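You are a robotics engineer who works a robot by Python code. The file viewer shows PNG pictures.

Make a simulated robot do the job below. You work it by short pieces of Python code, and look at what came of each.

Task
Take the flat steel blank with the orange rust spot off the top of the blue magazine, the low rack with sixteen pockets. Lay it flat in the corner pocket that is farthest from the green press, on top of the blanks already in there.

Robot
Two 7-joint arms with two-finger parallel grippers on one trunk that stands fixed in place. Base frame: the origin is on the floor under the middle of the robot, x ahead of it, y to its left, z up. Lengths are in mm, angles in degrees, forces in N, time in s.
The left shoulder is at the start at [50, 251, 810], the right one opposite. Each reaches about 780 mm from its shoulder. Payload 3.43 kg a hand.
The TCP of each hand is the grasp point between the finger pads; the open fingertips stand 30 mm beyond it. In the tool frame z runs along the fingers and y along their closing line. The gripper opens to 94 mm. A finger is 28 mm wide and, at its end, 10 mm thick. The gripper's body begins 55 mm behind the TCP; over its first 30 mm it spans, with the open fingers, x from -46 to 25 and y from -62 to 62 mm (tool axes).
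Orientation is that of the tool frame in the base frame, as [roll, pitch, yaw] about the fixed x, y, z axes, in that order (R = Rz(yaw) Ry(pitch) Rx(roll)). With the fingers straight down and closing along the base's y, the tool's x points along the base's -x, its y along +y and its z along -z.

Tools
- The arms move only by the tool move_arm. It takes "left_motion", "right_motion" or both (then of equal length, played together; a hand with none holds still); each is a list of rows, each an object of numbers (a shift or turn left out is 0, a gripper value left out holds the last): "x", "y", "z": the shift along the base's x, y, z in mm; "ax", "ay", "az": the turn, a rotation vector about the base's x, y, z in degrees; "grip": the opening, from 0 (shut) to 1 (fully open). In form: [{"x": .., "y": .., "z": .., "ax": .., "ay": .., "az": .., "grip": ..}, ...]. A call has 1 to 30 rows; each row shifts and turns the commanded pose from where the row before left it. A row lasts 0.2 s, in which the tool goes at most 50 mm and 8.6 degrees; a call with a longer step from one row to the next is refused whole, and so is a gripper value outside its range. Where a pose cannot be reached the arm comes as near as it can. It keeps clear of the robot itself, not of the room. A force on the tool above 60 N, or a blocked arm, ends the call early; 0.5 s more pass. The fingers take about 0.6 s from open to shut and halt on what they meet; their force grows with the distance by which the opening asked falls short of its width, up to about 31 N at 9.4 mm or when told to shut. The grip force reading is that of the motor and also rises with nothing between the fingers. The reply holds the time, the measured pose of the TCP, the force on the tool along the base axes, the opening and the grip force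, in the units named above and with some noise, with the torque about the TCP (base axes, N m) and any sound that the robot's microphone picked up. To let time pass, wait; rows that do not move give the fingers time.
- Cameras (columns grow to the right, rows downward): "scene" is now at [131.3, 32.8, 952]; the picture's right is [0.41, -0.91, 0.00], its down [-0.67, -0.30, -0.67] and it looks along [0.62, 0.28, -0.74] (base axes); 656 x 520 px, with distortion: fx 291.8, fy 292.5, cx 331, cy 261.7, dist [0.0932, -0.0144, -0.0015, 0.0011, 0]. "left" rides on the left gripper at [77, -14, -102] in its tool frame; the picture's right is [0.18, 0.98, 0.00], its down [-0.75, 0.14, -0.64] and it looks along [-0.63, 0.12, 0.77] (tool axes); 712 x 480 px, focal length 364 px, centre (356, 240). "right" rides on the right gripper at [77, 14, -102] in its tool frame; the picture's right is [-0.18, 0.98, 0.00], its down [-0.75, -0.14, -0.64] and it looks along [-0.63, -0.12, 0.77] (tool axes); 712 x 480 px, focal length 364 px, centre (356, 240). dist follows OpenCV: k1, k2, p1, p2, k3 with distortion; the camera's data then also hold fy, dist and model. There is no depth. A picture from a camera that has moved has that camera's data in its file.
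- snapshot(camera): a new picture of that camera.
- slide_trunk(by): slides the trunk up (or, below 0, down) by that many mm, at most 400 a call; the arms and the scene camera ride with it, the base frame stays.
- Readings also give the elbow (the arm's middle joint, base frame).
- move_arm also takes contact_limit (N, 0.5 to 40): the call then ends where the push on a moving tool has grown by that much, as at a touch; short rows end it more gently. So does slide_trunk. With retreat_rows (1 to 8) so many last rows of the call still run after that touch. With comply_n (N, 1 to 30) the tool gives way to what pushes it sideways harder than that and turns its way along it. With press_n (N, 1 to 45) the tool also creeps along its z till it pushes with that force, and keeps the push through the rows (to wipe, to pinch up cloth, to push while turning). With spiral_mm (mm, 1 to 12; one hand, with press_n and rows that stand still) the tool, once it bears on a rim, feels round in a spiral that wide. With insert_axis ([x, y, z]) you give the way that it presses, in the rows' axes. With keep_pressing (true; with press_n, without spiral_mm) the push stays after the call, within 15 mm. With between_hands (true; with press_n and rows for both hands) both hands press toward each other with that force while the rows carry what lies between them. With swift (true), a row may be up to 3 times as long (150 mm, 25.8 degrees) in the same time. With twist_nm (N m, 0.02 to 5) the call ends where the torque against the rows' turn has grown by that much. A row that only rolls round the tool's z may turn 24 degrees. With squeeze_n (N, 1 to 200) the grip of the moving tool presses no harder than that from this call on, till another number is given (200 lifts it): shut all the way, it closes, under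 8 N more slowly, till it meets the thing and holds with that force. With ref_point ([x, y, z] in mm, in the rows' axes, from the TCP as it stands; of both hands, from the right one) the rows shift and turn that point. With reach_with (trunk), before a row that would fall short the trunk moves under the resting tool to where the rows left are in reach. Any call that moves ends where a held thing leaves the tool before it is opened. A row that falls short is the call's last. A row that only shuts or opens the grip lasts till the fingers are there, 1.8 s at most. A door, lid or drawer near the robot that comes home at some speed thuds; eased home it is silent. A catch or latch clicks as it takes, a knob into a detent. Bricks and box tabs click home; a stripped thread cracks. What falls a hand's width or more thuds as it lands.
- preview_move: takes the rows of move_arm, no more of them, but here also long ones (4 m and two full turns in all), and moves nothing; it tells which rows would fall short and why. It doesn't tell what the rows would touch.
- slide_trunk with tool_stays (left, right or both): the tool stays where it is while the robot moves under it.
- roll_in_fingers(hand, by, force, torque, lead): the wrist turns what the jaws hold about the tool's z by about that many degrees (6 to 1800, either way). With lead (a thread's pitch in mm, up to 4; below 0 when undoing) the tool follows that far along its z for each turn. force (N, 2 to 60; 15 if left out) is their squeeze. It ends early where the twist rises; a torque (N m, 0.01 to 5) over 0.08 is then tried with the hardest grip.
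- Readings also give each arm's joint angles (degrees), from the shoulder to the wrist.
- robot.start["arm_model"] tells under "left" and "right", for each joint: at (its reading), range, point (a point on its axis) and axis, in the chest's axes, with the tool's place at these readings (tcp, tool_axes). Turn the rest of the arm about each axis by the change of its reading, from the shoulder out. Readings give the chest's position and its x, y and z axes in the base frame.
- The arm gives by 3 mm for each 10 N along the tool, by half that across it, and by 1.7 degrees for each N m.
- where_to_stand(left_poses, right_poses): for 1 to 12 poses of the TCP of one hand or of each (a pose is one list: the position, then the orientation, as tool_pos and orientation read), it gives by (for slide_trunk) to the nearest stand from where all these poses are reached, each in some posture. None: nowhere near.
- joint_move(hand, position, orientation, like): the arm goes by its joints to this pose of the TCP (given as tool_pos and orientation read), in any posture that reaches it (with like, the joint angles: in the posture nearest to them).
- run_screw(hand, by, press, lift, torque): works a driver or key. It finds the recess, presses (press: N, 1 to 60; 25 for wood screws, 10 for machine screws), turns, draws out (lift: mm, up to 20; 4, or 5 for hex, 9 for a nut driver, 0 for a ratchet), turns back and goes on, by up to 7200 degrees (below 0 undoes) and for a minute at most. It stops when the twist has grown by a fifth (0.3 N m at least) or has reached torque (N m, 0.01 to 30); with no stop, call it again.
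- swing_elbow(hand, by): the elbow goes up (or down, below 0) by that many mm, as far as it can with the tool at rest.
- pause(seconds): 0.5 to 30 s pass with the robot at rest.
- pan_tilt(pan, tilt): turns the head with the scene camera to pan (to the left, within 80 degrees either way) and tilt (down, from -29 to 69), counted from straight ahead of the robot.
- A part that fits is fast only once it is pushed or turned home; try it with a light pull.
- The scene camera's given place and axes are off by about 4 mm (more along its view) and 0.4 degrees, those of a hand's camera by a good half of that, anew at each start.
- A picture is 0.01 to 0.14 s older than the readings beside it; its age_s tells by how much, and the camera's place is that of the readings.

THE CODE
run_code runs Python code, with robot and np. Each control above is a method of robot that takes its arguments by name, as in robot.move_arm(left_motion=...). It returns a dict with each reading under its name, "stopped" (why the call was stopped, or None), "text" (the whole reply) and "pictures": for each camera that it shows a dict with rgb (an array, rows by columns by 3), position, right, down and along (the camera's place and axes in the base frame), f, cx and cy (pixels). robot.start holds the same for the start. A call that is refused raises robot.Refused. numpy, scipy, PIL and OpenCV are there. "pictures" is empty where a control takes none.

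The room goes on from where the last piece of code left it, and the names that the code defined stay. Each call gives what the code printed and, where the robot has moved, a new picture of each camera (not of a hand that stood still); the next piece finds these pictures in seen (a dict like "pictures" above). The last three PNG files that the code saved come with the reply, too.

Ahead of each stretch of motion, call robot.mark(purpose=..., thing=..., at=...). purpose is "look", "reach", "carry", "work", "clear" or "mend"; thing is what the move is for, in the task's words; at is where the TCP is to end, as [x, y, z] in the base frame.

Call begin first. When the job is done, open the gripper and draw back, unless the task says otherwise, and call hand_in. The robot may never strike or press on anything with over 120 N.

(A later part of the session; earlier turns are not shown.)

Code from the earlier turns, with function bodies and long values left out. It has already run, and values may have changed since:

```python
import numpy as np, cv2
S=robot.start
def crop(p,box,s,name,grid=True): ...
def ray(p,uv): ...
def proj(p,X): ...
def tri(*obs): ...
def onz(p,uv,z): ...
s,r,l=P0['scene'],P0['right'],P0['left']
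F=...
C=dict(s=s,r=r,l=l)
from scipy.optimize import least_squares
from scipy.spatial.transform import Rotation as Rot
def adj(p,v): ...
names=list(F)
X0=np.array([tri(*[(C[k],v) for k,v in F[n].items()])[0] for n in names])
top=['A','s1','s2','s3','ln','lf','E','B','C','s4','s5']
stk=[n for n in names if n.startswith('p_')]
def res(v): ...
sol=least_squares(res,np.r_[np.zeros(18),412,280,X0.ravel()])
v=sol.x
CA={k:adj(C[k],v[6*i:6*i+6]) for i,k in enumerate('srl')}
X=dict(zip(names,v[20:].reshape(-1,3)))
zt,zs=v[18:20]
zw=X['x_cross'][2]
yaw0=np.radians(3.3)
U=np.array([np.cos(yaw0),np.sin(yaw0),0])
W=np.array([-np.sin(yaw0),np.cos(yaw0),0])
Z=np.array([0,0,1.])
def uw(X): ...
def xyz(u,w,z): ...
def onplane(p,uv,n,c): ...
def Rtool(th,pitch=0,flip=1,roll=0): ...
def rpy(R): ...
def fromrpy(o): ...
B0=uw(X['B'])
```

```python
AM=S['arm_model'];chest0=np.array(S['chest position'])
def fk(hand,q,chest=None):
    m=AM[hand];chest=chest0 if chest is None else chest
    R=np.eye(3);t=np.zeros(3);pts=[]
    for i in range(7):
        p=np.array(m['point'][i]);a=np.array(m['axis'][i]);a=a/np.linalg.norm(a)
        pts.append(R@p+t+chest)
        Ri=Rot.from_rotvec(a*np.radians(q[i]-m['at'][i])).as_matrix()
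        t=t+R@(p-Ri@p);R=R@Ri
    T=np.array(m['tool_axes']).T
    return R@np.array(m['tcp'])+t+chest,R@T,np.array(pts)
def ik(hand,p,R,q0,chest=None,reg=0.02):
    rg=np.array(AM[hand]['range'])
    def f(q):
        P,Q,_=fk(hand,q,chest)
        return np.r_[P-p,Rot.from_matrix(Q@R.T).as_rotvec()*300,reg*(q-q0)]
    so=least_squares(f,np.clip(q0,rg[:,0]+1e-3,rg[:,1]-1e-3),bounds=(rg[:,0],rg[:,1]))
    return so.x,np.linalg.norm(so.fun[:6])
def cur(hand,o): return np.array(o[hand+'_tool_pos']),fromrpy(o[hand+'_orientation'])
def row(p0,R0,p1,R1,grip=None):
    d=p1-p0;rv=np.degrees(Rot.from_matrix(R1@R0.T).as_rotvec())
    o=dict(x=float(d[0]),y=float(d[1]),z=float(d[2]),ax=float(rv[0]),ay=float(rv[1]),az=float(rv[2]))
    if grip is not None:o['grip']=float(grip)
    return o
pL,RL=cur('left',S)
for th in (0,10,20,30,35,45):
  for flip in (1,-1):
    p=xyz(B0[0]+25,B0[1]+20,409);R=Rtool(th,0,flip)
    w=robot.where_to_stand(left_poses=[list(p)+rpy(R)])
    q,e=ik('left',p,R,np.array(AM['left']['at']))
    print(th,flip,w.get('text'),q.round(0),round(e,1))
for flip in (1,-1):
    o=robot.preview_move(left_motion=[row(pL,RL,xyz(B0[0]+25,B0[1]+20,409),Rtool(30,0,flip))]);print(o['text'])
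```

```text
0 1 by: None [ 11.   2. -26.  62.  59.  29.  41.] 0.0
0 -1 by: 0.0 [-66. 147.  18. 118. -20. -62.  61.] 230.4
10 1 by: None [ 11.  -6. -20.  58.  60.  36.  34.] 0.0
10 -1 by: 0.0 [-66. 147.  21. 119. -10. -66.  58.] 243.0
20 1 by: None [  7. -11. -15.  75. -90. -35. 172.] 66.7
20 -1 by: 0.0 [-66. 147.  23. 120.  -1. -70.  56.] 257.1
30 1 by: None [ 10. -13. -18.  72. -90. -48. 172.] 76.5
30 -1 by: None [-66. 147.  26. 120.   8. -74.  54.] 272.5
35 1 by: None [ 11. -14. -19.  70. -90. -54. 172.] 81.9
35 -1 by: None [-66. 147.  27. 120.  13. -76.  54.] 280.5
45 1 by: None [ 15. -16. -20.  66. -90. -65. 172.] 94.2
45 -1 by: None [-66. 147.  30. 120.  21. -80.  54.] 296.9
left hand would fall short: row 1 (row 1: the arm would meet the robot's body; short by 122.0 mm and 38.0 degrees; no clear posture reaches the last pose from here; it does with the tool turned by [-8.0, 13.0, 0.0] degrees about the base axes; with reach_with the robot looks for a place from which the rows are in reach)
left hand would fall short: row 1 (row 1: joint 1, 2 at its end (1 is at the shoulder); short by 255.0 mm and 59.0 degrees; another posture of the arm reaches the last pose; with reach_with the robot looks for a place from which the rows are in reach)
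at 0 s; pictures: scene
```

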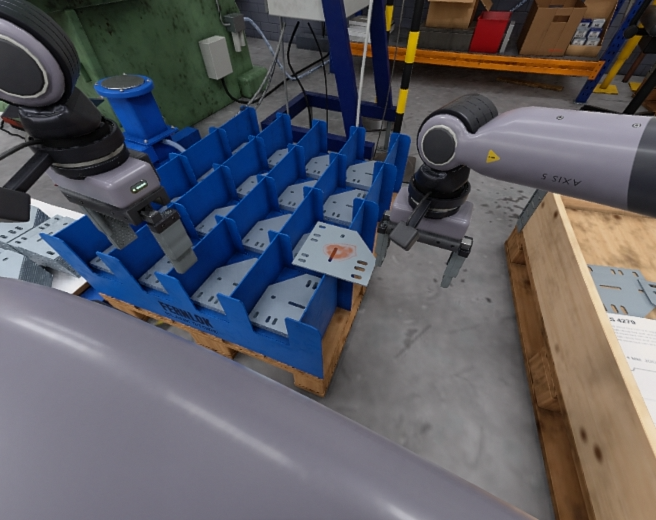

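```python
import time
t0=time.time()
rng=np.random.default_rng(0)
rg=np.array(AM['left']['range'])
for th,flip in((0,1),(20,1),(20,-1),(35,-1)):
    p=xyz(B0[0]+25,B0[1]+20,409);R=Rtool(th,0,flip);sols=[]
    for i in range(30):
        q0=rng.uniform(rg[:,0],rg[:,1]);q,e=ik('left',p,R,q0,reg=0.003)
        if e<1: sols.append(np.r_[q,fk('left',q)[2][3]])
    print(th,flip);
    for q in sorted(sols,key=lambda a:a[2]):print('  ',q.round(0))
print(time.time()-t0)
for flip in (1,-1):
  for th in (0,10,20,25,30):
    print(flip,th,[robot.where_to_stand(left_poses=[list(xyz(B0[0]+25+du,B0[1]+20+dw,409))+rpy(Rtool(th,0,flip))])['text'] for du,dw in((0,0),(0,20),(-60,0),(0,60))])
print(time.time()-t0)
```

```text
0 1
   [  54.   16. -120.   62.  140.   75.   51.  278.  314.  629.]
   [  44.   19. -101.   62.  -54.  -67. -136.  247.  329.  601.]
   [  41.   19.  -95.   62.  -58.  -65. -138.  237.  331.  592.]
   [  32.   19.  -78.   62.  -70.  -57. -143.  207.  329.  569.]
   [  28.   17.  -69.   62.  -77.  -53. -144.  190.  323.  557.]
   [ 18.  12. -48.  62.  86.  42.  35. 155. 298. 535.]
   [  15.    9.  -40.   62. -102.  -37. -144.  142.  284.  528.]
   [  11.    2.  -27.   62. -119.  -30. -139.  124.  255.  521.]
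   [  10.    1.  -24.   62. -124.  -28. -138.  121.  248.  520.]
   [   9.   -4.  -15.   62. -139.  -24. -130.  113.  226.  520.]
   [   8.  -10.   -4.   62. -164.  -21. -115.  107.  197.  522.]
   [   8.  -10.   -4.   62. -164.  -21. -115.  107.  197.  522.]
   [   8.  -10.   -4.   62. -164.  -21. -115.  107.  197.  522.]
   [   8.  -10.   -4.   62. -164.  -21. -115.  107.  197.  522.]
   [   8.  -10.   -4.   62. -164.  -21. -115.  107.  197.  522.]
   [  7. -14.   1.  62.   2.  21.  75. 106. 182. 525.]
   [  8. -18.   9.  62. 163. -21. -93. 107. 163. 531.]
   [  9. -23.  18.  62. -38.  24. 100. 112. 141. 540.]
   [  9. -23.  18.  62. 142. -24. -80. 112. 141. 540.]
   [  9. -23.  18.  62. 142. -24. -80. 112. 141. 540.]
20 1
   [  59.   -2. -139.   51.   -2.  -88. -125.  297.  230.  645.]
   [  52.    4. -120.   51.  159.   86.   46.  279.  255.  620.]
   [  46.    7. -105.   51.  146.   83.   40.  261.  266.  600.]
   [  38.    7.  -88.   51.  -50.  -78. -146.  235.  270.  577.]
   [ 37.   7. -84.  51. 127.  77.  33. 230. 270. 573.]
   [ 37.   7. -84.  51. 127.  76.  33. 229. 270. 573.]
   [  36.    7.  -82.   51.  -55.  -76. -148.  226.  269.  570.]
   [ 35.   7. -79.  51. 123.  75.  32. 222. 268. 567.]
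   [ 25.   3. -56.  51. 102.  65.  27. 185. 250. 544.]
   [ 20.  -1. -42.  51.  89.  58.  26. 166. 233. 536.]
   [ 13. -19.  -1.  51.  40.  40.  38. 132. 154. 540.]
   [  13.  -23.    7.   51. -153.  -38. -137.  132.  137.  547.]
20 -1
   [  49.    6. -113.   51.  -28.  -85.   43.  270.  261.  610.]
   [  45.    7. -102.   51.  143.   82. -141.  256.  268.  596.]
   [ 40.   7. -91.  51. -46. -79.  35. 241. 270. 582.]
   [ 37.   7. -84.  51. -53. -77.  33. 230. 270. 573.]
   [ 36.   7. -82.  51. -54. -76.  32. 227. 269. 571.]
   [ 35.   7. -81.  51. -56. -75.  32. 224. 269. 569.]
   [ 34.   7. -78.  51. -58. -74.  31. 221. 268. 566.]
   [ 34.   7. -77.  51. -59. -74.  31. 219. 267. 565.]
   [ 34.   7. -76.  51. -60. -74.  31. 218. 267. 564.]
   [ 28.   5. -63.  51. -71. -68.  28. 197. 258. 551.]
   [  26.    4.  -58.   51.  104.   66. -153.  189.  253.  546.]
   [ 24.   3. -54.  51. -79. -64.  27. 183. 248. 543.]
   [ 23.   1. -50.  51. -84. -62.  27. 176. 243. 540.]
   [ 22.   1. -48.  51. -86. -61.  27. 174. 240. 539.]
   [ 22.   1. -47.  51. -86. -61.  27. 173. 239. 539.]
   [  16.   -7.  -28.   51. -106.  -52.   28.  150.  208.  532.]
   [  16.   -7.  -28.   51. -106.  -51.   28.  149.  207.  532.]
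   [  14.  -12.  -16.   51.   60.   46. -149.  139.  184.  533.]
   [  14.  -13.  -14.   51. -123.  -45.   32.  138.  180.  534.]
   [  13.  -23.    7.   51.   27.   38. -137.  132.  137.  547.]
35 -1
   [  55.  -13. -147.   32. -160.   88. -127.  276.  172.  633.]
   [  55.  -13. -147.   32. -160.   88. -127.  276.  172.  633.]
   [  55.  -13. -147.   32.   20.  -88.   53.  276.  172.  633.]
   [  55.  -13. -147.   32.   20.  -88.   53.  276.  172.  633.]
   [  55.  -12. -143.   32. -164.   88. -128.  275.  176.  631.]
   [ 43.  -6. -94.  32. -34. -86.  38. 248. 201. 593.]
   [ 42.  -6. -93.  32. -35. -86.  37. 246. 201. 592.]
   [ 41.  -6. -89.  32. -40. -85.  36. 243. 201. 588.]
   [ 37.  -6. -76.  32. -52. -82.  34. 231. 199. 579.]
   [  36.   -7.  -69.   32.  121.   81. -147.  226.  197.  575.]
   [ 34.  -8. -62.  32. -66. -79.  32. 220. 194. 572.]
   [  32.   -9.  -54.   32.  106.   77. -149.  213.  190.  568.]
   [  29.  -11.  -44.   32.   96.   74. -150.  204.  182.  565.]
   [ 27. -14. -32.  32. -97. -70.  30. 196. 171. 563.]
   [  26.  -15.  -25.   32. -104.  -68.   31.  192.  164.  563.]
   [  25.  -23.    3.   32.   46.   61. -145.  182.  136.  569.]
   [  25.  -23.    3.   32.   46.   61. -145.  182.  136.  569.]
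66.45866060256958
1 0 ['by: None', 'by: 0.0', 'by: None', 'by: 0.0']
1 10 ['by: None', 'by: None', 'by: None', 'by: None']
1 20 ['by: None', 'by: None', 'by: None', 'by: None']
1 25 ['by: None', 'by: None', 'by: None', 'by: None']
1 30 ['by: None', 'by: None', 'by: None', 'by: None']
-1 0 ['by: 0.0', 'by: 0.0', 'by: None', 'by: 0.0']
-1 10 ['by: 0.0', 'by: 0.0', 'by: None', 'by: 0.0']
-1 20 ['by: 0.0', 'by: 0.0', 'by: None', 'by: 0.0']
-1 25 ['by: 0.0', 'by: 0.0', 'by: None', 'by: 0.0']
-1 30 ['by: None', 'by: 0.0', 'by: None', 'by: 0.0']
72.50641298294067
at 0 s; pictures: scene
```

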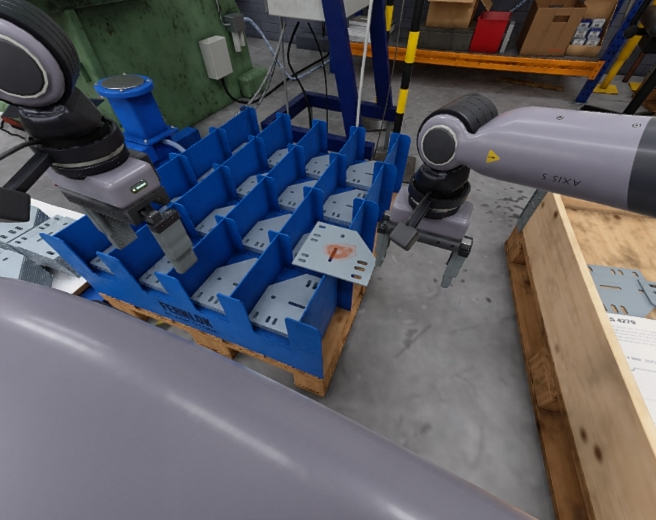

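```python
t0=time.time()
def ok(p,R,hand='left'):
    t=robot.where_to_stand(**{hand+'_poses':[list(map(float,p))+rpy(R)]})['text']
    t=t.split(':')[1].strip()
    return '   .' if t=='None' else '%4d'%float(t)
xs=list(range(200,441,30))
for flip in(-1,1):
    print('flip',flip,'wrist x:',xs)
    for y in range(330,-1,-45):
        print('%4d'%y,''.join(ok((x+190,y,409),Rtool(0,0,flip)) for x in xs))
print(time.time()-t0)
```

```text
flip -1 wrist x: [200, 230, 260, 290, 320, 350, 380, 410, 440]
 330    0   0   0   0   0   0   0   0   .
 285    .   0   0   0   0   0   0   0   .
 240    .   .   .   0   0   0   0   0   .
 195    .   .   .   .   0   0   0   0   .
 150    .   .   .   .   .   0   0   0   .
 105    .   .   .   .   .   .   .   .   .
  60    .   .   .   .   .   .   .   .   .
  15    .   .   .   .   .   .   .   .   .
flip 1 wrist x: [200, 230, 260, 290, 320, 350, 380, 410, 440]
 330    0   0   0   0   0   0   0   0   .
 285    .   0   0   0   0   0   0   0   .
 240    .   .   .   0   0   0   0   0   .
 195    .   .   .   .   0   0   0   0   .
 150    .   .   .   .   .   .   0   0   .
 105    .   .   .   .   .   .   .   .   .
  60    .   .   .   .   .   .   .   .   .
  15    .   .   .   .   .   .   .   .   .
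22.226539373397827
at 0 s; pictures: scene
```

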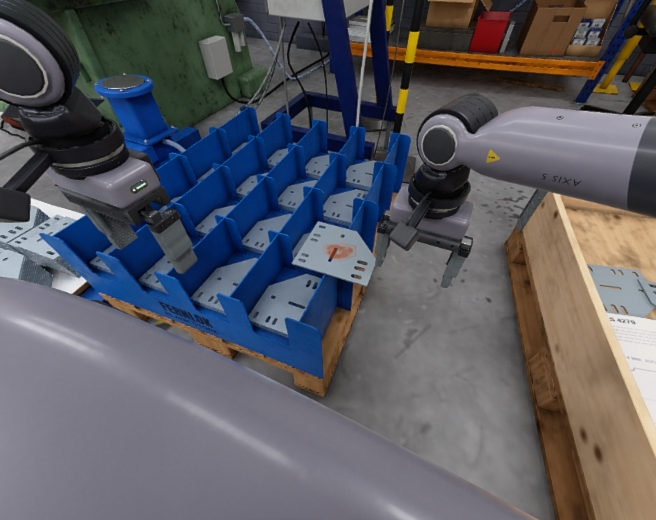

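```python
def rows_of(poses,p0,R0):
    out=[]
    for ps in poses:
        p,R=ps[0],ps[1];out.append(row(p0,R0,np.array(p,float),R,ps[2] if len(ps)>2 else None));p0,R0=np.array(p,float),R
    return out
def prev(poses,hand='left',o=None):
    p0,R0=cur(hand,o or S)
    return robot.preview_move(**{hand+'_motion':rows_of(poses,p0,R0)})['text'].split('\n')[0]
for flip in (1,-1):
  for wx,wy in((410,240),(440,240),(410,150),(410,105),(380,105),(320,150),(260,240),(200,285)):
    print(flip,wx,wy,prev([((520,330,560),Rtool(0,30,flip)),((wx+190,wy,409),Rtool(0,0,flip))]))
```

```text
1 410 240 left hand would fall short: row 2 (row 2: the arm would meet the robot's body; short by 53.0 mm and 8.0 degrees; another posture of the arm reaches the last pose; with reach_with the robot looks for a place from which the rows are in reach)
1 440 240 left hand would fall short: row 2 (row 2: the arm would meet the robot's body; short by 58.0 mm and 8.0 degrees; another posture of the arm reaches the last pose; with reach_with the robot looks for a place from which the rows are in reach)
1 410 150 left hand would fall short: row 2 (row 2: the arm would meet the robot's body; short by 87.0 mm and 10.0 degrees; another posture of the arm reaches the last pose; with reach_with the robot looks for a place from which the rows are in reach)
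1 410 105 left hand would fall short: row 2 (row 2: the arm would meet the robot's body; short by 105.0 mm and 11.0 degrees; no clear posture reaches the last pose from here; it does with the tool turned by [0.0, 21.0, -21.0] degrees about the base axes; with reach_with the robot looks for a place from which the rows are in reach)
1 380 105 left hand would fall short: row 2 (row 2: the arm would meet the robot's body; short by 102.0 mm and 11.0 degrees; the last pose is in reach with the trunk moved by 50.0 mm; with reach_with the robot looks for a place from which the rows are in reach)
1 320 150 left hand would fall short: row 2 (row 2: the arm would meet the robot's body; short by 84.0 mm and 11.0 degrees; no clear posture reaches the last pose from here; it does with the tool turned by [0.0, 0.0, -15.0] degrees about the base axes; with reach_with the robot looks for a place from which the rows are in reach)
1 260 240 left hand would fall short: row 2 (row 2: the arm would meet the robot's body; short by 50.0 mm and 8.0 degrees; no clear posture reaches the last pose from here; it does with the tool turned by [0.0, -11.0, -11.0] degrees about the base axes; with reach_with the robot looks for a place from which the rows are in reach)
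1 200 285 left hand would fall short: row 2 (row 2: the arm would meet the robot's body; short by 27.0 mm and 4.0 degrees; no clear posture reaches the last pose from here; it does with the tool turned by [0.0, -11.0, -11.0] degrees about the base axes; with reach_with the robot looks for a place from which the rows are in reach)
-1 410 240 left hand would fall short: row 2 (row 2: joint 1, 2 at its end (1 is at the shoulder); short by 169.0 mm and 26.0 degrees; another posture of the arm reaches the last pose; with reach_with the robot looks for a place from which the rows are in reach)
-1 440 240 left hand would fall short: row 2 (row 2: joint 1, 2 at its end (1 is at the shoulder); short by 182.0 mm and 26.0 degrees; another posture of the arm reaches the last pose; with reach_with the robot looks for a place from which the rows are in reach)
-1 410 150 left hand would fall short: row 2 (row 2: joint 1, 2 at its end (1 is at the shoulder); short by 221.0 mm and 27.0 degrees; another posture of the arm reaches the last pose; with reach_with the robot looks for a place from which the rows are in reach)
-1 410 105 left hand would fall short: row 2 (row 2: joint 1, 2 at its end (1 is at the shoulder); short by 253.0 mm and 27.0 degrees; no clear posture reaches the last pose from here; it does with the tool turned by [0.0, 30.0, 0.0] degrees about the base axes; with reach_with the robot looks for a place from which the rows are in reach)
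-1 380 105 left hand would fall short: row 2 (row 2: joint 1, 2 at its end (1 is at the shoulder); short by 246.0 mm and 27.0 degrees; the last pose is in reach with the trunk moved by 50.0 mm; with reach_with the robot looks for a place from which the rows are in reach)
-1 320 150 left hand would fall short: row 2 (row 2: joint 1, 2 at its end (1 is at the shoulder); short by 208.0 mm and 26.0 degrees; no clear posture reaches the last pose from here; it does with the tool turned by [0.0, 15.0, 0.0] degrees about the base axes; with reach_with the robot looks for a place from which the rows are in reach)
-1 260 240 left hand would fall short: row 2 (row 2: joint 1, 2 at its end (1 is at the shoulder); short by 163.0 mm and 25.0 degrees; no clear posture reaches the last pose from here; it does with the tool turned by [0.0, 15.0, 0.0] degrees about the base axes; with reach_with the robot looks for a place from which the rows are in reach)
-1 200 285 left hand would fall short: row 2 (row 2: joint 1, 2 at its end (1 is at the shoulder); short by 172.0 mm and 25.0 degrees; no clear posture reaches the last pose from here; it does with the tool turned by [0.0, 15.0, 0.0] degrees about the base axes; with reach_with the robot looks for a place from which the rows are in reach)
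at 0 s; pictures: scene
```

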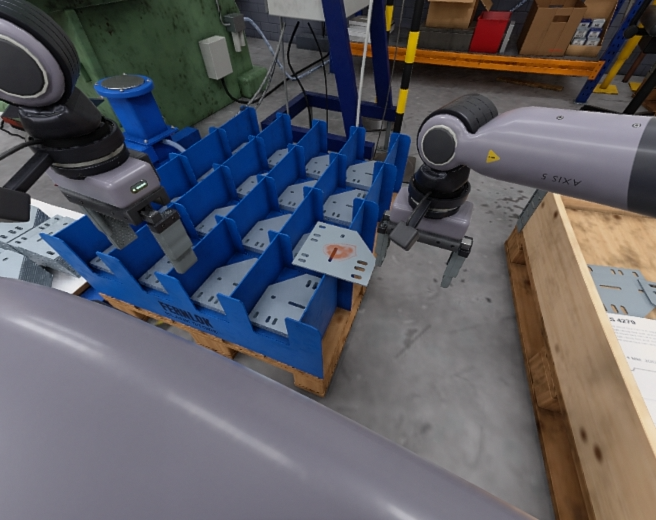

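```python
for flip in (1,-1):
  for ph in (10,15,20,25,30):
    for th in (40,):
        p=xyz(B0[0]+20,B0[1]+25,409);R=Rtool(th,ph,flip)
        print(flip,ph,th,ok(p,R,'right'),prev([(p-70*R[:,2],R),(p,R)],'right'))
for flip in (1,-1):
  for ph in (10,20,30):
    for th in (25,40):
        p=xyz(B0[0]+20,B0[1]+25,409);R=Rtool(th,ph,flip)
        print('left',flip,ph,th,ok(p,R),ok(p-60*R[:,2],R))
```

```text
1 10 40    . right hand would fall short: row 1, 2 (row 1: the arm would meet the robot's body; short by 57.0 mm and 38.0 degrees; no clear posture reaches the last pose from here; with reach_with the robot looks for a place from which the rows are in reach)
1 15 40    . right hand would fall short: row 1, 2 (row 1: the arm would meet the robot's body; short by 49.0 mm and 34.0 degrees; no clear posture reaches the last pose from here; with reach_with the robot looks for a place from which the rows are in reach)
1 20 40    . right hand would fall short: row 1, 2 (row 1: the arm would meet the robot's body; short by 41.0 mm and 29.0 degrees; no clear posture reaches the last pose from here; with reach_with the robot looks for a place from which the rows are in reach)
1 25 40    . right hand would fall short: row 1, 2 (row 1: the arm would meet the robot's body; short by 34.0 mm and 23.0 degrees; no clear posture reaches the last pose from here; with reach_with the robot looks for a place from which the rows are in reach)
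1 30 40    . right hand would fall short: row 1, 2 (row 1: joint 3, 5 at its end (1 is at the shoulder); short by 24.0 mm and 17.0 degrees; no clear posture reaches the last pose from here; with reach_with the robot looks for a place from which the rows are in reach)
-1 10 40    . right hand would fall short: row 1, 2 (row 1: the arm would meet the robot's body; short by 54.0 mm and 23.0 degrees; no clear posture reaches the last pose from here; with reach_with the robot looks for a place from which the rows are in reach)
-1 15 40    . right hand would fall short: row 1, 2 (row 1: joint 5 at its end (1 is at the shoulder); short by 54.0 mm and 22.0 degrees; no clear posture reaches the last pose from here; with reach_with the robot looks for a place from which the rows are in reach)
-1 20 40    . right hand would fall short: row 1, 2 (row 1: joint 5 at its end (1 is at the shoulder); short by 44.0 mm and 18.0 degrees; no clear posture reaches the last pose from here; with reach_with the robot looks for a place from which the rows are in reach)
-1 25 40    . right hand would fall short: row 1, 2 (row 1: joint 5 at its end (1 is at the shoulder); short by 34.0 mm and 13.0 degrees; no clear posture reaches the last pose from here; with reach_with the robot looks for a place from which the rows are in reach)
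-1 30 40    . right hand would fall short: row 1, 2 (row 1: joint 5 at its end (1 is at the shoulder); short by 23.0 mm and 9.0 degrees; no clear posture reaches the last pose from here; with reach_with the robot looks for a place from which the rows are in reach)
left 1 10 25    .    .
left 1 10 40    .    .
left 1 20 25    .  100
left 1 20 40    0    0
left 1 30 25    .    .
left 1 30 40    .  100
left -1 10 25    0    0
left -1 10 40    .    0
left -1 20 25    0    0
left -1 20 40    0    0
left -1 30 25    0    0
left -1 30 40    0    0
at 0 s; pictures: scene
```

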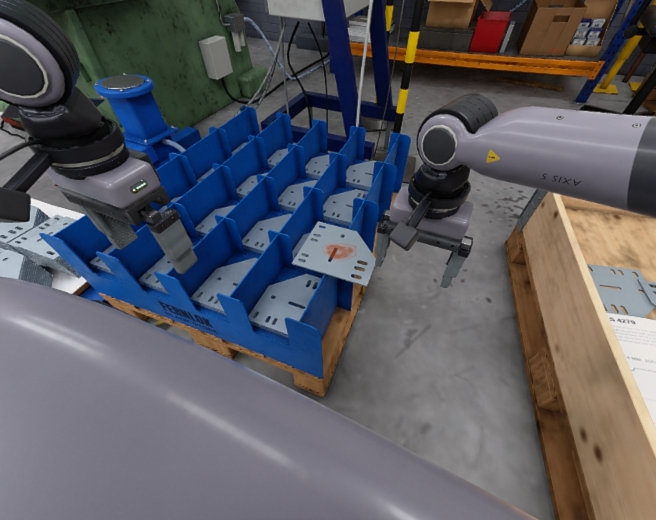

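```python
def reach(p,R):
    t=prev([(p,R)])
    if 'would fall short' not in t: return '  ok'
    if 'another posture' in t: return '  ok'
    if 'trunk moved by' in t: return '%4d'%float(t.split('trunk moved by')[1].split('mm')[0])
    return '   .'
t0=time.time()
T1=xyz(B0[0]+20,B0[1]+25,409)
print('cols: grasp, 33 back, 66 back, 60 -w, lifted 40')
for th in (25,30,35):
  for ph in (0,5,10,15):
    R=Rtool(th,ph,-1);d=Rtool(th,0,-1)[:,2]
    ps=[T1,T1-33*d,T1-66*d,T1-60*W,T1+40*Z]
    print(th,ph,''.join(ok(p,R) for p in ps),' |',''.join(reach(p,R) for p in ps))
print(time.time()-t0)
crop(l,(440,150,680,380),5,'a.png');crop(s,(100,170,220,290),8,'b.png');crop(s,(365,150,490,300),7,'c.png')
```

```text
cols: grasp, 33 back, 66 back, 60 -w, lifted 40
25 0    0   .   .   .   0  |   ok   .   .  ok  ok
25 5    0   0   .   .   0  |   ok  ok   .  ok  ok
25 10    0   0   0   0   0  |   ok  ok   .  ok  ok
25 15    0   0   0   0   0  |   ok  ok  ok  ok  ok
30 0    .   .   .   .   0  |   ok   .   .   .  ok
30 5    0   0   .   .   0  |   ok  ok   .  ok  ok
30 10    0   0   0   .   0  |   ok  ok  ok  ok  ok
30 15    0   0   0   0   0  |   ok  ok  ok  ok  ok
35 0    .   .   .   .   0  |   ok  ok   .   .  ok
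35 5    0   0   .   .   0  |   ok  ok   .   .  ok
35 10    0   0   0   .   0  |   ok  ok  ok  ok  ok
35 15    0   0   0   .   0  |   ok  ok  ok  ok  ok
29.59181571006775
at 0 s; pictures: scene, a.png, b.png, c.png
```

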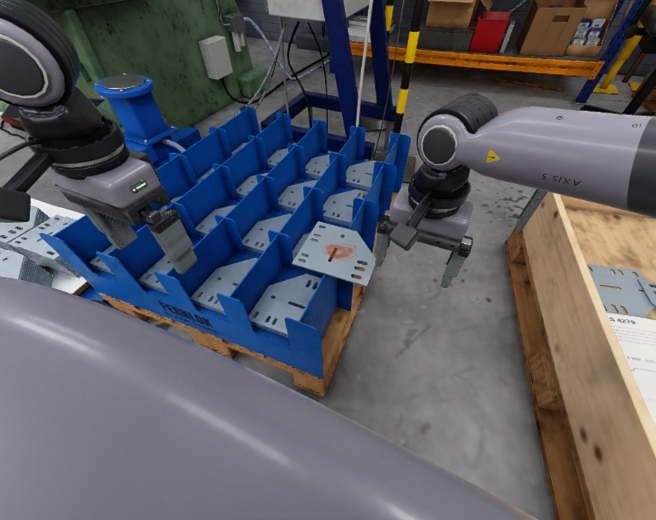

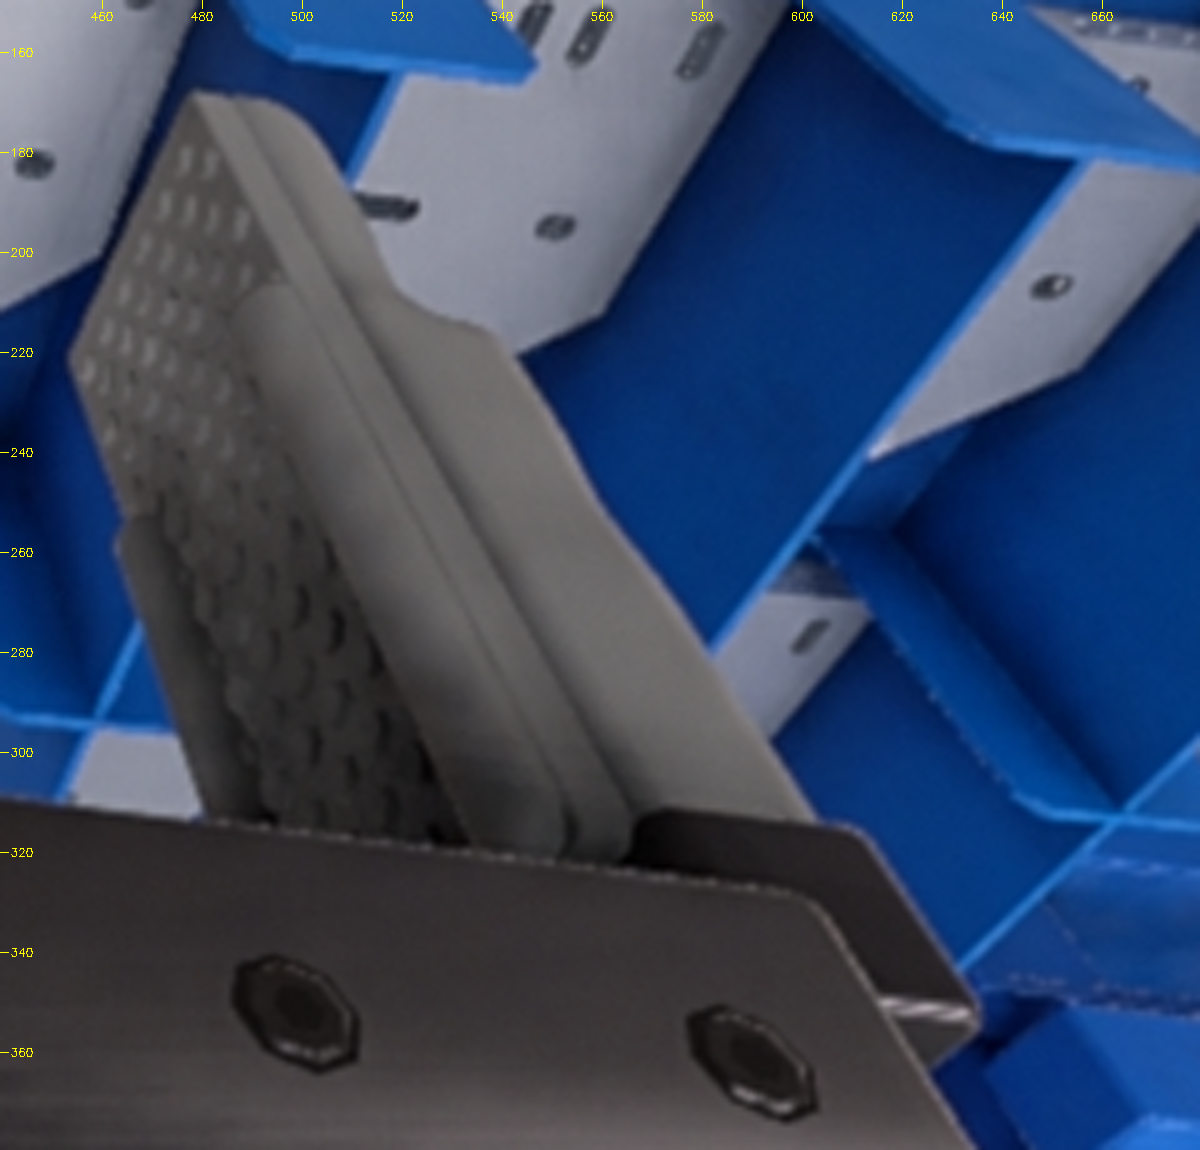

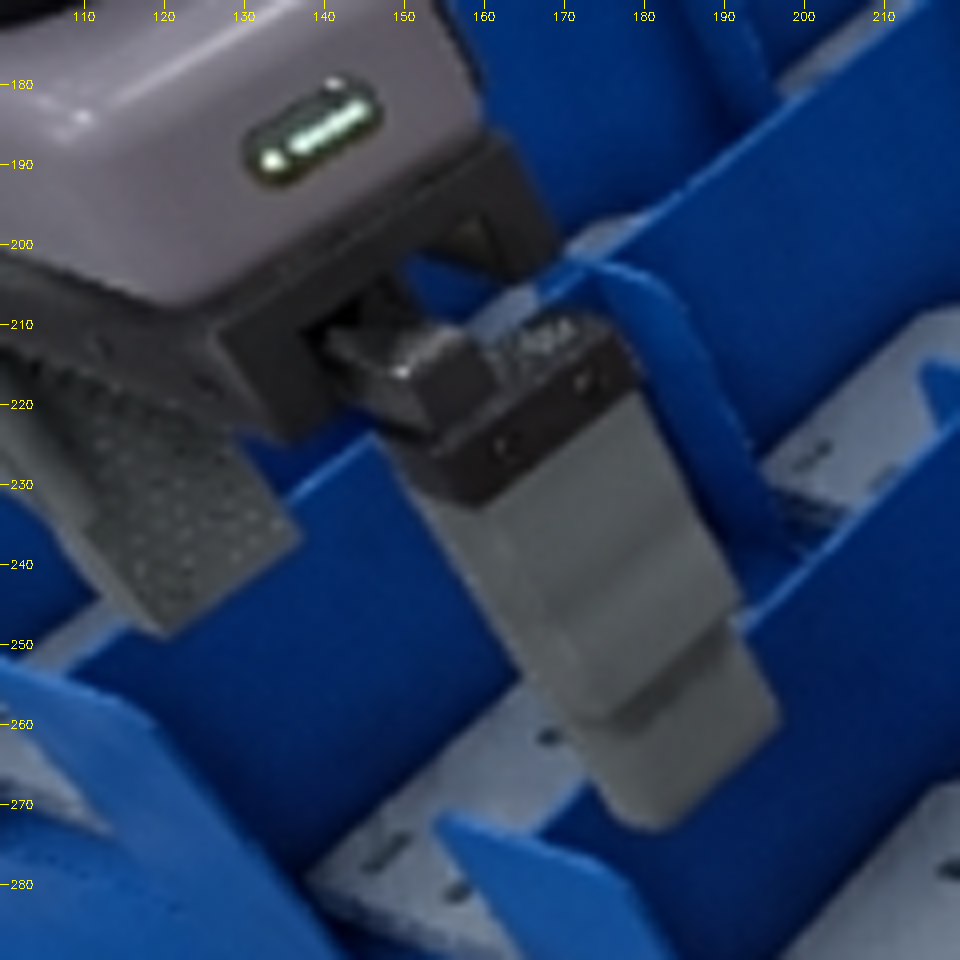

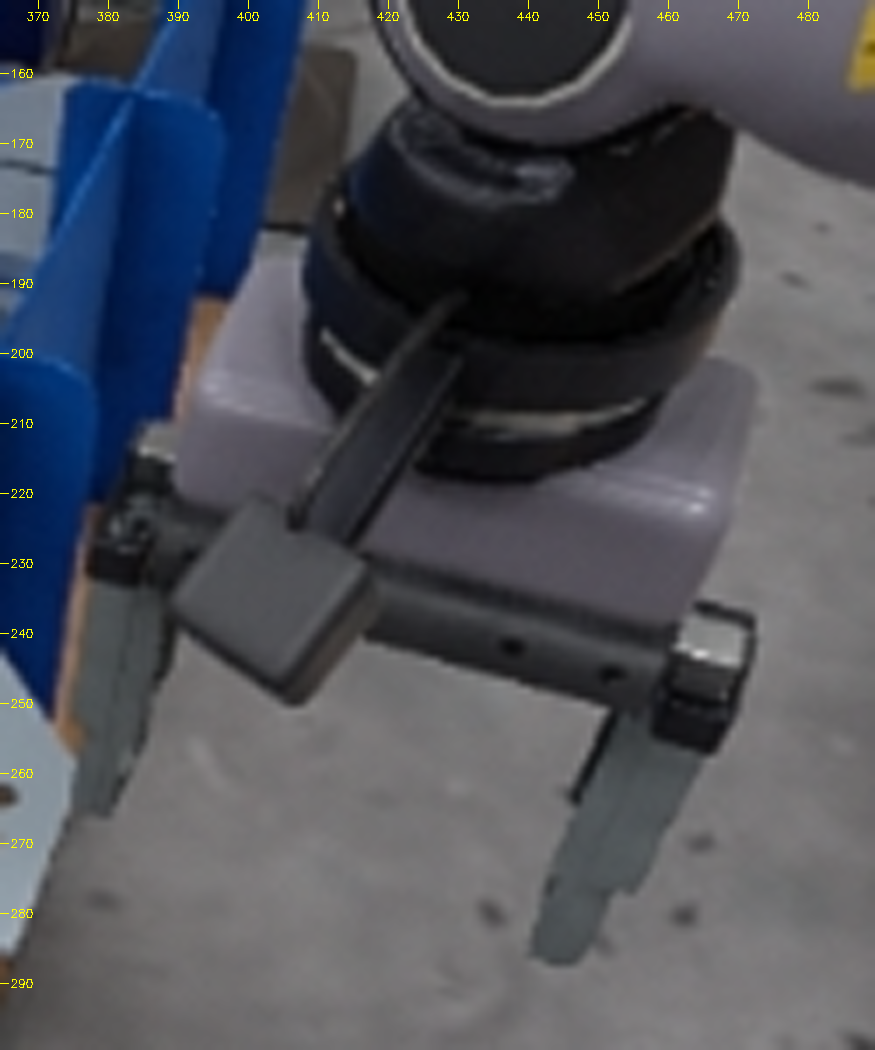

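```python
def totool(P,p,R): return (np.array(P)-p)@R
for uv in [(478,168),(490,169),(499,174),(518,208),(537,216),(560,251),(602,314),(494,206),(551,320),(612,315)]:
    print(uv,totool(onplane(l,uv,RL[:,0],RL[:,0]@pL+14),pL,RL))
print(totool(onplane(l,(454,221),RL[:,0],RL[:,0]@pL-14),pL,RL))
# blank frame
BL=np.array([[0,0],[87,0],[166,78],[166,195],[0,195.]]);COM=np.array([76.8,105])
def bframe(Bu,Bw,g):
    g=np.radians(g);a=np.array([np.cos(g),np.sin(g)]);b=np.array([-np.sin(g),np.cos(g)])
    return lambda A,Bb:np.array([Bu,Bw])+A*a+Bb*b
for psi in (70,80,90):
    f=bframe(0,0,-psi);Bq=np.array([432,379])-f(*COM);f=bframe(*Bq,-psi)
    t1=f(20,25);t2=f(70,22)
    print(psi,Bq,t1,t2,ok(xyz(*t1,409),Rtool(30-psi,0,-1)),ok(xyz(*t2,409),Rtool(93.3-psi,0,-1)))
for u,z,ph in((440,420,0),(440,360,3),(440,310,6),(375,310,6),(360,310,6),(360,380,6),(375,450,10)):
    print(u,z,ok(xyz(u,304,z),Rtool(3.3,ph,-1)))
q0=np.array(S['left_joint angles'])
for P,R in((T1-66*Rtool(30,0,-1)[:,2]+10*Z,Rtool(30,15,-1)),(xyz(490,110,450),Rtool(30,18,-1))):
  for like in([30,5,-70,65,-60,-60,30],[45,10,-100,65,-45,-75,35]):
    q1,e=ik('left',P,R,np.array(like,float));print('q1',q1.round(0),round(e,2),'elbow',fk('left',q1)[2][3].round(0))
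    for t in np.linspace(0,1,9):
        p,Rr,pts=fk('left',q0+(q1-q0)*t)
        print('   ',uw(p).round(0),Rr[:,2],'cam',uw(p+Rr@[77,-14,-102]).round(0),'elb',pts[3].round(0))
```

```text
(478, 168) [14.   49.27 33.5 ]
(490, 169) [14.   54.84 34.51]
(499, 174) [14.   57.83 31.36]
(518, 208) [14.   57.32  7.04]
(537, 216) [14.   63.33  3.71]
(560, 251) [ 14.    63.55 -14.82]
(602, 314) [ 14.    64.05 -39.59]
(494, 206) [14.   47.73  5.75]
(551, 320) [ 14.    47.54 -43.88]
(612, 315) [ 14.    67.04 -39.49]
[-14.    49.37  33.76]
70 [307.07 415.26] [337.4  405.01] [351.68 357.  ]    0    .
80 [315.26 436.4 ] [343.35 421.05] [349.08 371.28]    0    0
90 [327.  455.8] [352.  435.8] [349.  385.8]    .    0
440 420    0
440 360    0
440 310    0
375 310    .
360 310    .
360 380    .
375 450    0
q1 [ 23.   5. -63.  72. -53. -84.   9.] 0.0 elbow [176. 259. 540.]
    [304. 349. 691.] [ 0. -0. -1.] cam [226. 339. 793.] elb [ 68. 549. 822.]
    [357. 385. 639.] [ 0.11  0.02 -0.99] cam [270. 366. 732.] elb [ 73. 545. 764.]
    [394. 412. 573.] [ 0.15  0.11 -0.98] cam [304. 381. 659.] elb [ 82. 530. 708.]
    [417. 420. 502.] [ 0.16  0.23 -0.96] cam [326. 379. 583.] elb [ 95. 503. 657.]
    [434. 404. 438.] [ 0.17  0.37 -0.91] cam [339. 358. 512.] elb [111. 467. 613.]
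    [451. 363. 392.] [ 0.24  0.5  -0.83] cam [349. 319. 456.] elb [129. 423. 579.]
    [472. 297. 371.] [ 0.39  0.6  -0.7 ] cam [358. 266. 422.] elb [146. 372. 555.]
    [493. 207. 380.] [ 0.61  0.6  -0.51] cam [369. 198. 414.] elb [163. 316. 542.]
    [503.  94. 419.] [ 0.84  0.48 -0.26] cam [377. 117. 432.] elb [176. 259. 540.]
q1 [ 40.   9. -89.  72. -29. -95.  23.] 0.0 elbow [239. 277. 581.]
    [304. 349. 691.] [ 0. -0. -1.] cam [226. 339. 793.] elb [ 68. 549. 822.]
    [345. 380. 634.] [ 0.04  0.   -1.  ] cam [265. 361. 733.] elb [ 74. 545. 766.]
    [373. 395. 563.] [ 0.03  0.06 -1.  ] cam [295. 367. 661.] elb [ 88. 531. 713.]
    [392. 390. 490.] [ 0.    0.16 -0.99] cam [315. 353. 587.] elb [109. 506. 666.]
    [407. 364. 428.] [ 0.    0.3  -0.95] cam [327. 322. 520.] elb [134. 472. 628.]
    [426. 321. 385.] [ 0.09  0.46 -0.88] cam [336. 280. 467.] elb [163. 430. 600.]
    [452. 263. 368.] [ 0.28  0.59 -0.76] cam [346. 231. 434.] elb [191. 382. 583.]
    [481. 188. 379.] [ 0.56  0.61 -0.56] cam [360. 177. 422.] elb [218. 331. 577.]
    [503.  94. 419.] [ 0.84  0.48 -0.26] cam [377. 117. 432.] elb [239. 277. 581.]
q1 [ 22.  10. -62.  86. -48. -88.   2.] 0.01 elbow [169. 288. 539.]
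    [304. 349. 691.] [ 0. -0. -1.] cam [226. 339. 793.] elb [ 68. 549. 822.]
    [350. 380. 641.] [ 0.1   0.03 -0.99] cam [263. 364. 735.] elb [ 72. 546. 767.]
    [384. 402. 582.] [ 0.15  0.11 -0.98] cam [292. 377. 668.] elb [ 80. 532. 715.]
    [408. 406. 520.] [ 0.18  0.22 -0.96] cam [313. 375. 600.] elb [ 92. 509. 666.]
    [427. 390. 465.] [ 0.21  0.35 -0.91] cam [328. 356. 539.] elb [107. 477. 623.]
    [446. 352. 425.] [ 0.29  0.47 -0.84] cam [340. 321. 490.] elb [123. 437. 589.]
    [466. 292. 406.] [ 0.43  0.55 -0.72] cam [351. 272. 460.] elb [140. 391. 563.]
    [483. 210. 414.] [ 0.62  0.56 -0.55] cam [361. 209. 453.] elb [156. 341. 546.]
    [490. 110. 450.] [ 0.82  0.48 -0.31] cam [365. 133. 468.] elb [169. 288. 539.]
q1 [  41.   15.  -88.   86.  -25. -100.   18.] 0.01 elbow [243. 311. 591.]
    [304. 349. 691.] [ 0. -0. -1.] cam [226. 339. 793.] elb [ 68. 549. 822.]
    [339. 376. 638.] [ 0.04  0.02 -1.  ] cam [259. 359. 737.] elb [ 74. 546. 770.]
    [365. 389. 576.] [ 0.03  0.08 -1.  ] cam [285. 364. 673.] elb [ 87. 534. 721.]
    [385. 383. 513.] [ 0.03  0.18 -0.98] cam [304. 352. 608.] elb [107. 512. 678.]
    [403. 358. 460.] [ 0.05  0.31 -0.95] cam [318. 324. 550.] elb [133. 483. 641.]
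    [424. 318. 424.] [ 0.14  0.44 -0.88] cam [330. 286. 505.] elb [161. 447. 614.]
    [449. 264. 409.] [ 0.32  0.55 -0.77] cam [342. 240. 475.] elb [190. 405. 597.]
    [474. 194. 418.] [ 0.57  0.58 -0.58] cam [354. 189. 463.] elb [219. 359. 589.]
    [490. 110. 450.] [ 0.82  0.48 -0.31] cam [365. 133. 468.] elb [243. 311. 591.]
at 0 s; pictures: scene
```

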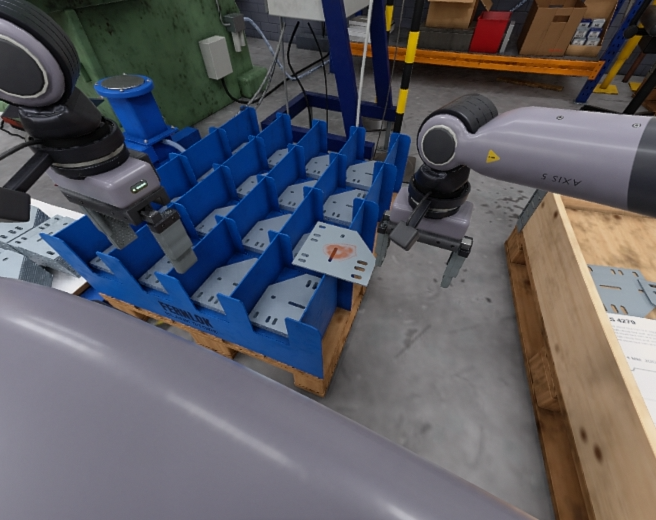

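```python
from scipy.spatial.transform import Slerp
from scipy.interpolate import CubicSpline
def slerp(R0,R1,t): return Slerp([0,1],Rot.from_matrix([R0,R1]))(t).as_matrix()
def bez(P,t):
    P=[np.array(p,float) for p in P]
    while len(P)>1:P=[a*(1-t)+b*t for a,b in zip(P[:-1],P[1:])]
    return P[0]
# hand model (tool frame points) and rack model (uw boxes) for clearance checks
def boxpts(x,y,z,st=6):
    g=[np.linspace(a,b,max(2,int((b-a)/st)+2)) for a,b in(x,y,z)]
    P=np.stack(np.meshgrid(*g,indexing='ij'),-1).reshape(-1,3)
    m=np.zeros(len(P),bool)
    for i,(a,b) in enumerate((x,y,z)):m|=np.isclose(P[:,i],a)|np.isclose(P[:,i],b)
    return P[m]
def cyl(r,z0,z1): return np.array([[r*np.cos(a),r*np.sin(a),z] for a in np.linspace(0,6.28,36) for z in np.linspace(z0,z1,10)])
def handpts(op):
    h=op/2;D={}
    D['fing']=np.vstack([boxpts((-14,14),ys,zs) for ys,zs in(((h,h+10),(5,33)),((h,h+17),(-40,5)),((h,h+20),(-55,-40)),((-h-10,-h),(5,33)),((-h-17,-h),(-40,5)),((-h-20,-h),(-55,-40)))])
    D['body']=boxpts((-46,32),(-62,62),(-115,-55))
    D['wrist']=cyl(46,-230,-110)
    D['cam']=np.vstack([boxpts((62,98),(-32,4),(-126,-88)),boxpts((40,80),(-20,4),(-145,-110))])
    return D
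RACK=[((403,1320),(w-2,w+2),(130,407)) for w in(205,379,553,727)]
for u in(405,633,861):
    RACK+=[((u-2,u+2),ws,(130,407)) for ws in((157,240),(346,412),(520,586),(694,760))]+[((u-2,u+2),(157,940),(130,267))]
RACK+=[((418,613),(209.5,374.5),(265,292)),((395,1330),(145,950),(0,130))]
def dist_boxes(P,boxes):
    d=1e9
    for b in boxes:
        lo=np.array([a[0] for a in b]);hi=np.array([a[1] for a in b])
        d=min(d,np.linalg.norm(np.maximum(np.maximum(lo-P,P-hi),0),axis=1).min())
    return d
BLANK0=[((541,709),(98,295),(407,411))]
def clear(p,R,op,extra=[]): return {k:int(dist_boxes(uw(p+P@R.T),RACK+extra)) for k,P in handpts(op).items()}
Rpre=Rtool(30,15,-1);Ppre=T1-70*Rtool(30,0,-1)[:,2]+10*Z
q1,_=ik('left',Ppre,Rpre,np.array([30,5,-70,65,-50,-80,20.]))
Rj=lambda t:fk('left',q0+(q1-q0)*t)[1]
for name,ctrl,Rf in (
 ('jointori',[pL,(360,400,500),(470,150,590),(480,105,500),Ppre],lambda t:Rj(t)),
 ('jointori2',[pL,(380,330,520),(480,110,560),Ppre],lambda t:Rj(t)),
 ('slerp',[pL,(380,330,520),(480,110,560),Ppre],lambda t:slerp(RL,Rpre,t)),
 ('slerp late',[pL,(380,330,520),(480,110,560),Ppre],lambda t:slerp(RL,Rpre,t**1.6)),
 ):
    poses=[(bez(ctrl,t),Rf(t)) for t in np.linspace(0,1,17)[1:]]+[(T1,Rtool(30,8,-1))]
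    print(name,prev(poses))
```

```text
jointori left hand would fall short: row 9, 10, 11, 12, 13, 14, 15, 16, 17 (row 9: the arm would meet the other arm; short by 13.0 mm and 3.0 degrees; another posture of the arm reaches the last pose; with reach_with the robot looks for a place from which the rows are in reach)
jointori2 left hand would fall short: row 8, 9, 10, 11, 12, 13, 14, 15, 16, 17 (row 8: joint 1, 2 at its end (1 is at the shoulder); short by 23.0 mm and 4.0 degrees; another posture of the arm reaches the last pose; with reach_with the robot looks for a place from which the rows are in reach)
slerp left hand would fall short: row 7, 8, 9, 10, 11, 12, 13, 14, 15, 16, 17 (row 7: joint 1, 2 at its end (1 is at the shoulder); short by 11.0 mm and 2.0 degrees; another posture of the arm reaches the last pose; with reach_with the robot looks for a place from which the rows are in reach)
slerp late left hand would fall short: row 8, 9, 10, 11, 12, 13, 14, 15, 16, 17 (row 8: joint 1, 2 at its end (1 is at the shoulder); short by 19.0 mm and 4.0 degrees; another posture of the arm reaches the last pose; with reach_with the robot looks for a place from which the rows are in reach)
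at 0 s; pictures: scene
```

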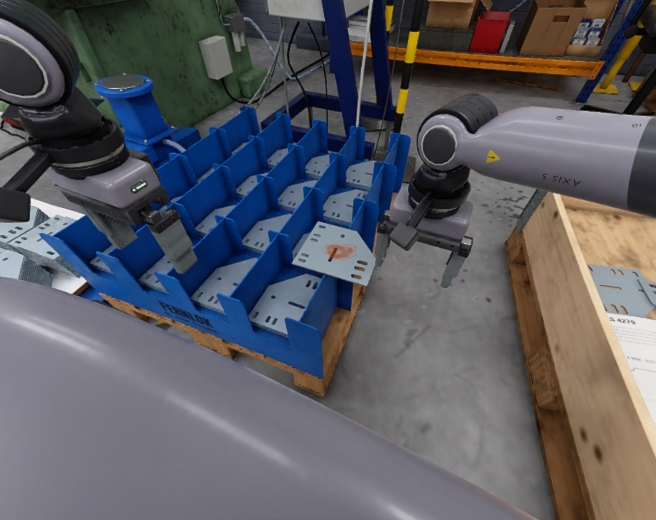

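```python
f=bframe(0,0,-80);Bq=np.array([432,379])-f(*COM);fS=bframe(*Bq,-80)
keys=[('via',xyz(490,225,525),Rtool(20,20,-1)),('pre',Ppre,Rpre),('g1',T1,Rtool(30,8,-1)),('lift',T1+80*Z,Rtool(25,5,-1)),
('mid',xyz(450,290,490),Rtool(-10,3,-1)),('set',xyz(*fS(20,25),409),Rtool(-50,0,-1)),('g2',xyz(*fS(62,22),409),Rtool(93.3-80-12,0,-1)),
('over',xyz(442,312,430),Rtool(-9,0,-1)),('down',xyz(435,312,312),Rtool(-9,6,-1)),('out',xyz(365,322,300),Rtool(-15,8,-1))]
for like in([30,15,-70,90,-40,-80,10],[50,25,-100,90,-15,-95,25]):
    q=np.array(like,float)
    for n,p,R in keys:
        q,e=ik('left',p,R,q);print(n,q.round(0),round(e,1),'elbow',fk('left',q)[2][3].round(0),ok(p,R) if like[0]==30 else '',clear(p,R,30))
        if n=='via':qv=q.copy()
    for t in np.linspace(0,1,9):
        p,Rr,pts=fk('left',q0+(qv-q0)*t)
        print('   ',p.round(0),Rr[:,2],'elb',pts[3].round(0),min(clear(p,Rr,94,BLANK0).values()))
```

```text
via [ 28.  43. -65. 116. -27. -83.  -1.] 0.0 elbow [166. 442. 612.]    0 {'fing': 83, 'body': 78, 'wrist': 115, 'cam': 121}
pre [ 30.   7. -74.  72. -43. -90.  14.] 0.0 elbow [202. 270. 554.]    0 {'fing': 84, 'body': 67, 'wrist': 82, 'cam': 36}
g1 [ 35.   5. -75.  53. -46. -80.  24.] 0.0 elbow [226. 257. 570.]    0 {'fing': 44, 'body': 67, 'wrist': 55, 'cam': 1}
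lift [ 38.  15. -75.  77. -45. -84.  12.] 0.0 elbow [232. 310. 581.]    0 {'fing': 71, 'body': 64, 'wrist': 82, 'cam': 60}
mid [ 32.  67. -89. 107. -74. -56.  48.] 0.0 elbow [120. 518. 696.]    0 {'fing': 58, 'body': 26, 'wrist': 75, 'cam': 58}
set [  36.   62. -118.   53. -128.  -91.  107.] 0.0 elbow [131. 506. 679.]    0 {'fing': 28, 'body': 75, 'wrist': 88, 'cam': 33}
g2 [  28.   63. -112.   92.  -76.  -87.   63.] 0.0 elbow [114. 508. 673.]    0 {'fing': 21, 'body': 109, 'wrist': 164, 'cam': 144}
over [  40.   59. -110.   91.  -77.  -71.   61.] 0.0 elbow [155. 496. 675.]    0 {'fing': 10, 'body': 7, 'wrist': 59, 'cam': 28}
down [  31.   41. -111.   62.  -77.  -70.   74.] 0.0 elbow [165. 434. 605.]    0 {'fing': 0, 'body': 8, 'wrist': 64, 'cam': 34}
out [  27.   45. -115.   65.  -83.  -75.   75.] 0.0 elbow [142. 450. 608.]    0 {'fing': 6, 'body': 71, 'wrist': 125, 'cam': 94}
    [284. 365. 691.] [ 0. -0. -1.] elb [ 68. 549. 822.] 263
    [316. 390. 653.] [ 0.1   0.07 -0.99] elb [ 71. 548. 789.] 218
    [344. 407. 615.] [ 0.18  0.15 -0.97] elb [ 77. 543. 756.] 170
    [370. 415. 580.] [ 0.27  0.25 -0.93] elb [ 86. 535. 725.] 124
    [395. 411. 550.] [ 0.36  0.33 -0.87] elb [ 98. 522. 696.] 86
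    [420. 393. 527.] [ 0.47  0.4  -0.79] elb [113. 507. 669.] 61
    [443. 361. 515.] [ 0.6   0.43 -0.67] elb [129. 488. 646.] 64
    [464. 314. 514.] [ 0.75  0.41 -0.52] elb [147. 466. 627.] 64
    [476. 253. 525.] [ 0.88  0.32 -0.34] elb [166. 442. 612.] 53
via [  58.   46. -100.  116.  -15.  -91.   19.] 0.0 elbow [234. 452. 689.]  {'fing': 83, 'body': 78, 'wrist': 115, 'cam': 121}
pre [  46.    8. -100.   72.  -19.  -98.   29.] 0.0 elbow [261. 274. 601.]  {'fing': 84, 'body': 67, 'wrist': 82, 'cam': 36}
g1 [  48.    5. -101.   53.  -23.  -87.   34.] 0.0 elbow [267. 259. 606.]  {'fing': 44, 'body': 67, 'wrist': 55, 'cam': 1}
lift [  55.   16. -102.   77.  -23.  -94.   26.] 0.0 elbow [286. 313. 640.]  {'fing': 71, 'body': 64, 'wrist': 82, 'cam': 60}
mid [  60.   64. -125.  107.  -67.  -68.   52.] 0.0 elbow [171. 511. 727.]  {'fing': 58, 'body': 26, 'wrist': 75, 'cam': 58}
set [  48.   56. -147.   53. -111.  -99.  103.] 0.0 elbow [167. 493. 681.]  {'fing': 28, 'body': 75, 'wrist': 88, 'cam': 33}
g2 [  45.   58. -136.   92.  -67.  -97.   66.] 0.0 elbow [160. 495. 678.]  {'fing': 21, 'body': 109, 'wrist': 164, 'cam': 144}
over [  57.   53. -135.   91.  -67.  -82.   64.] 0.0 elbow [203. 479. 694.]  {'fing': 10, 'body': 7, 'wrist': 59, 'cam': 28}
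down [  41.   37. -132.   62.  -63.  -79.   77.] 0.0 elbow [202. 418. 614.]  {'fing': 0, 'body': 8, 'wrist': 64, 'cam': 34}
out [  37.   40. -137.   65.  -69.  -84.   78.] 0.0 elbow [180. 432. 612.]  {'fing': 6, 'body': 71, 'wrist': 125, 'cam': 94}
    [284. 365. 691.] [ 0. -0. -1.] elb [ 68. 549. 822.] 263
    [309. 388. 651.] [ 0.06  0.06 -1.  ] elb [ 72. 548. 790.] 217
    [333. 400. 610.] [ 0.11  0.15 -0.98] elb [ 83. 544. 761.] 167
    [356. 401. 572.] [ 0.17  0.24 -0.95] elb [100. 535. 734.] 122
    [381. 391. 542.] [ 0.26  0.34 -0.9 ] elb [122. 524. 712.] 82
    [408. 371. 521.] [ 0.38  0.42 -0.82] elb [147. 509. 696.] 58
    [435. 341. 512.] [ 0.54  0.46 -0.7 ] elb [176. 492. 687.] 66
    [459. 301. 514.] [ 0.72  0.44 -0.54] elb [205. 473. 685.] 62
    [476. 253. 525.] [ 0.88  0.32 -0.34] elb [234. 452. 689.] 53
at 0 s; pictures: scene
```

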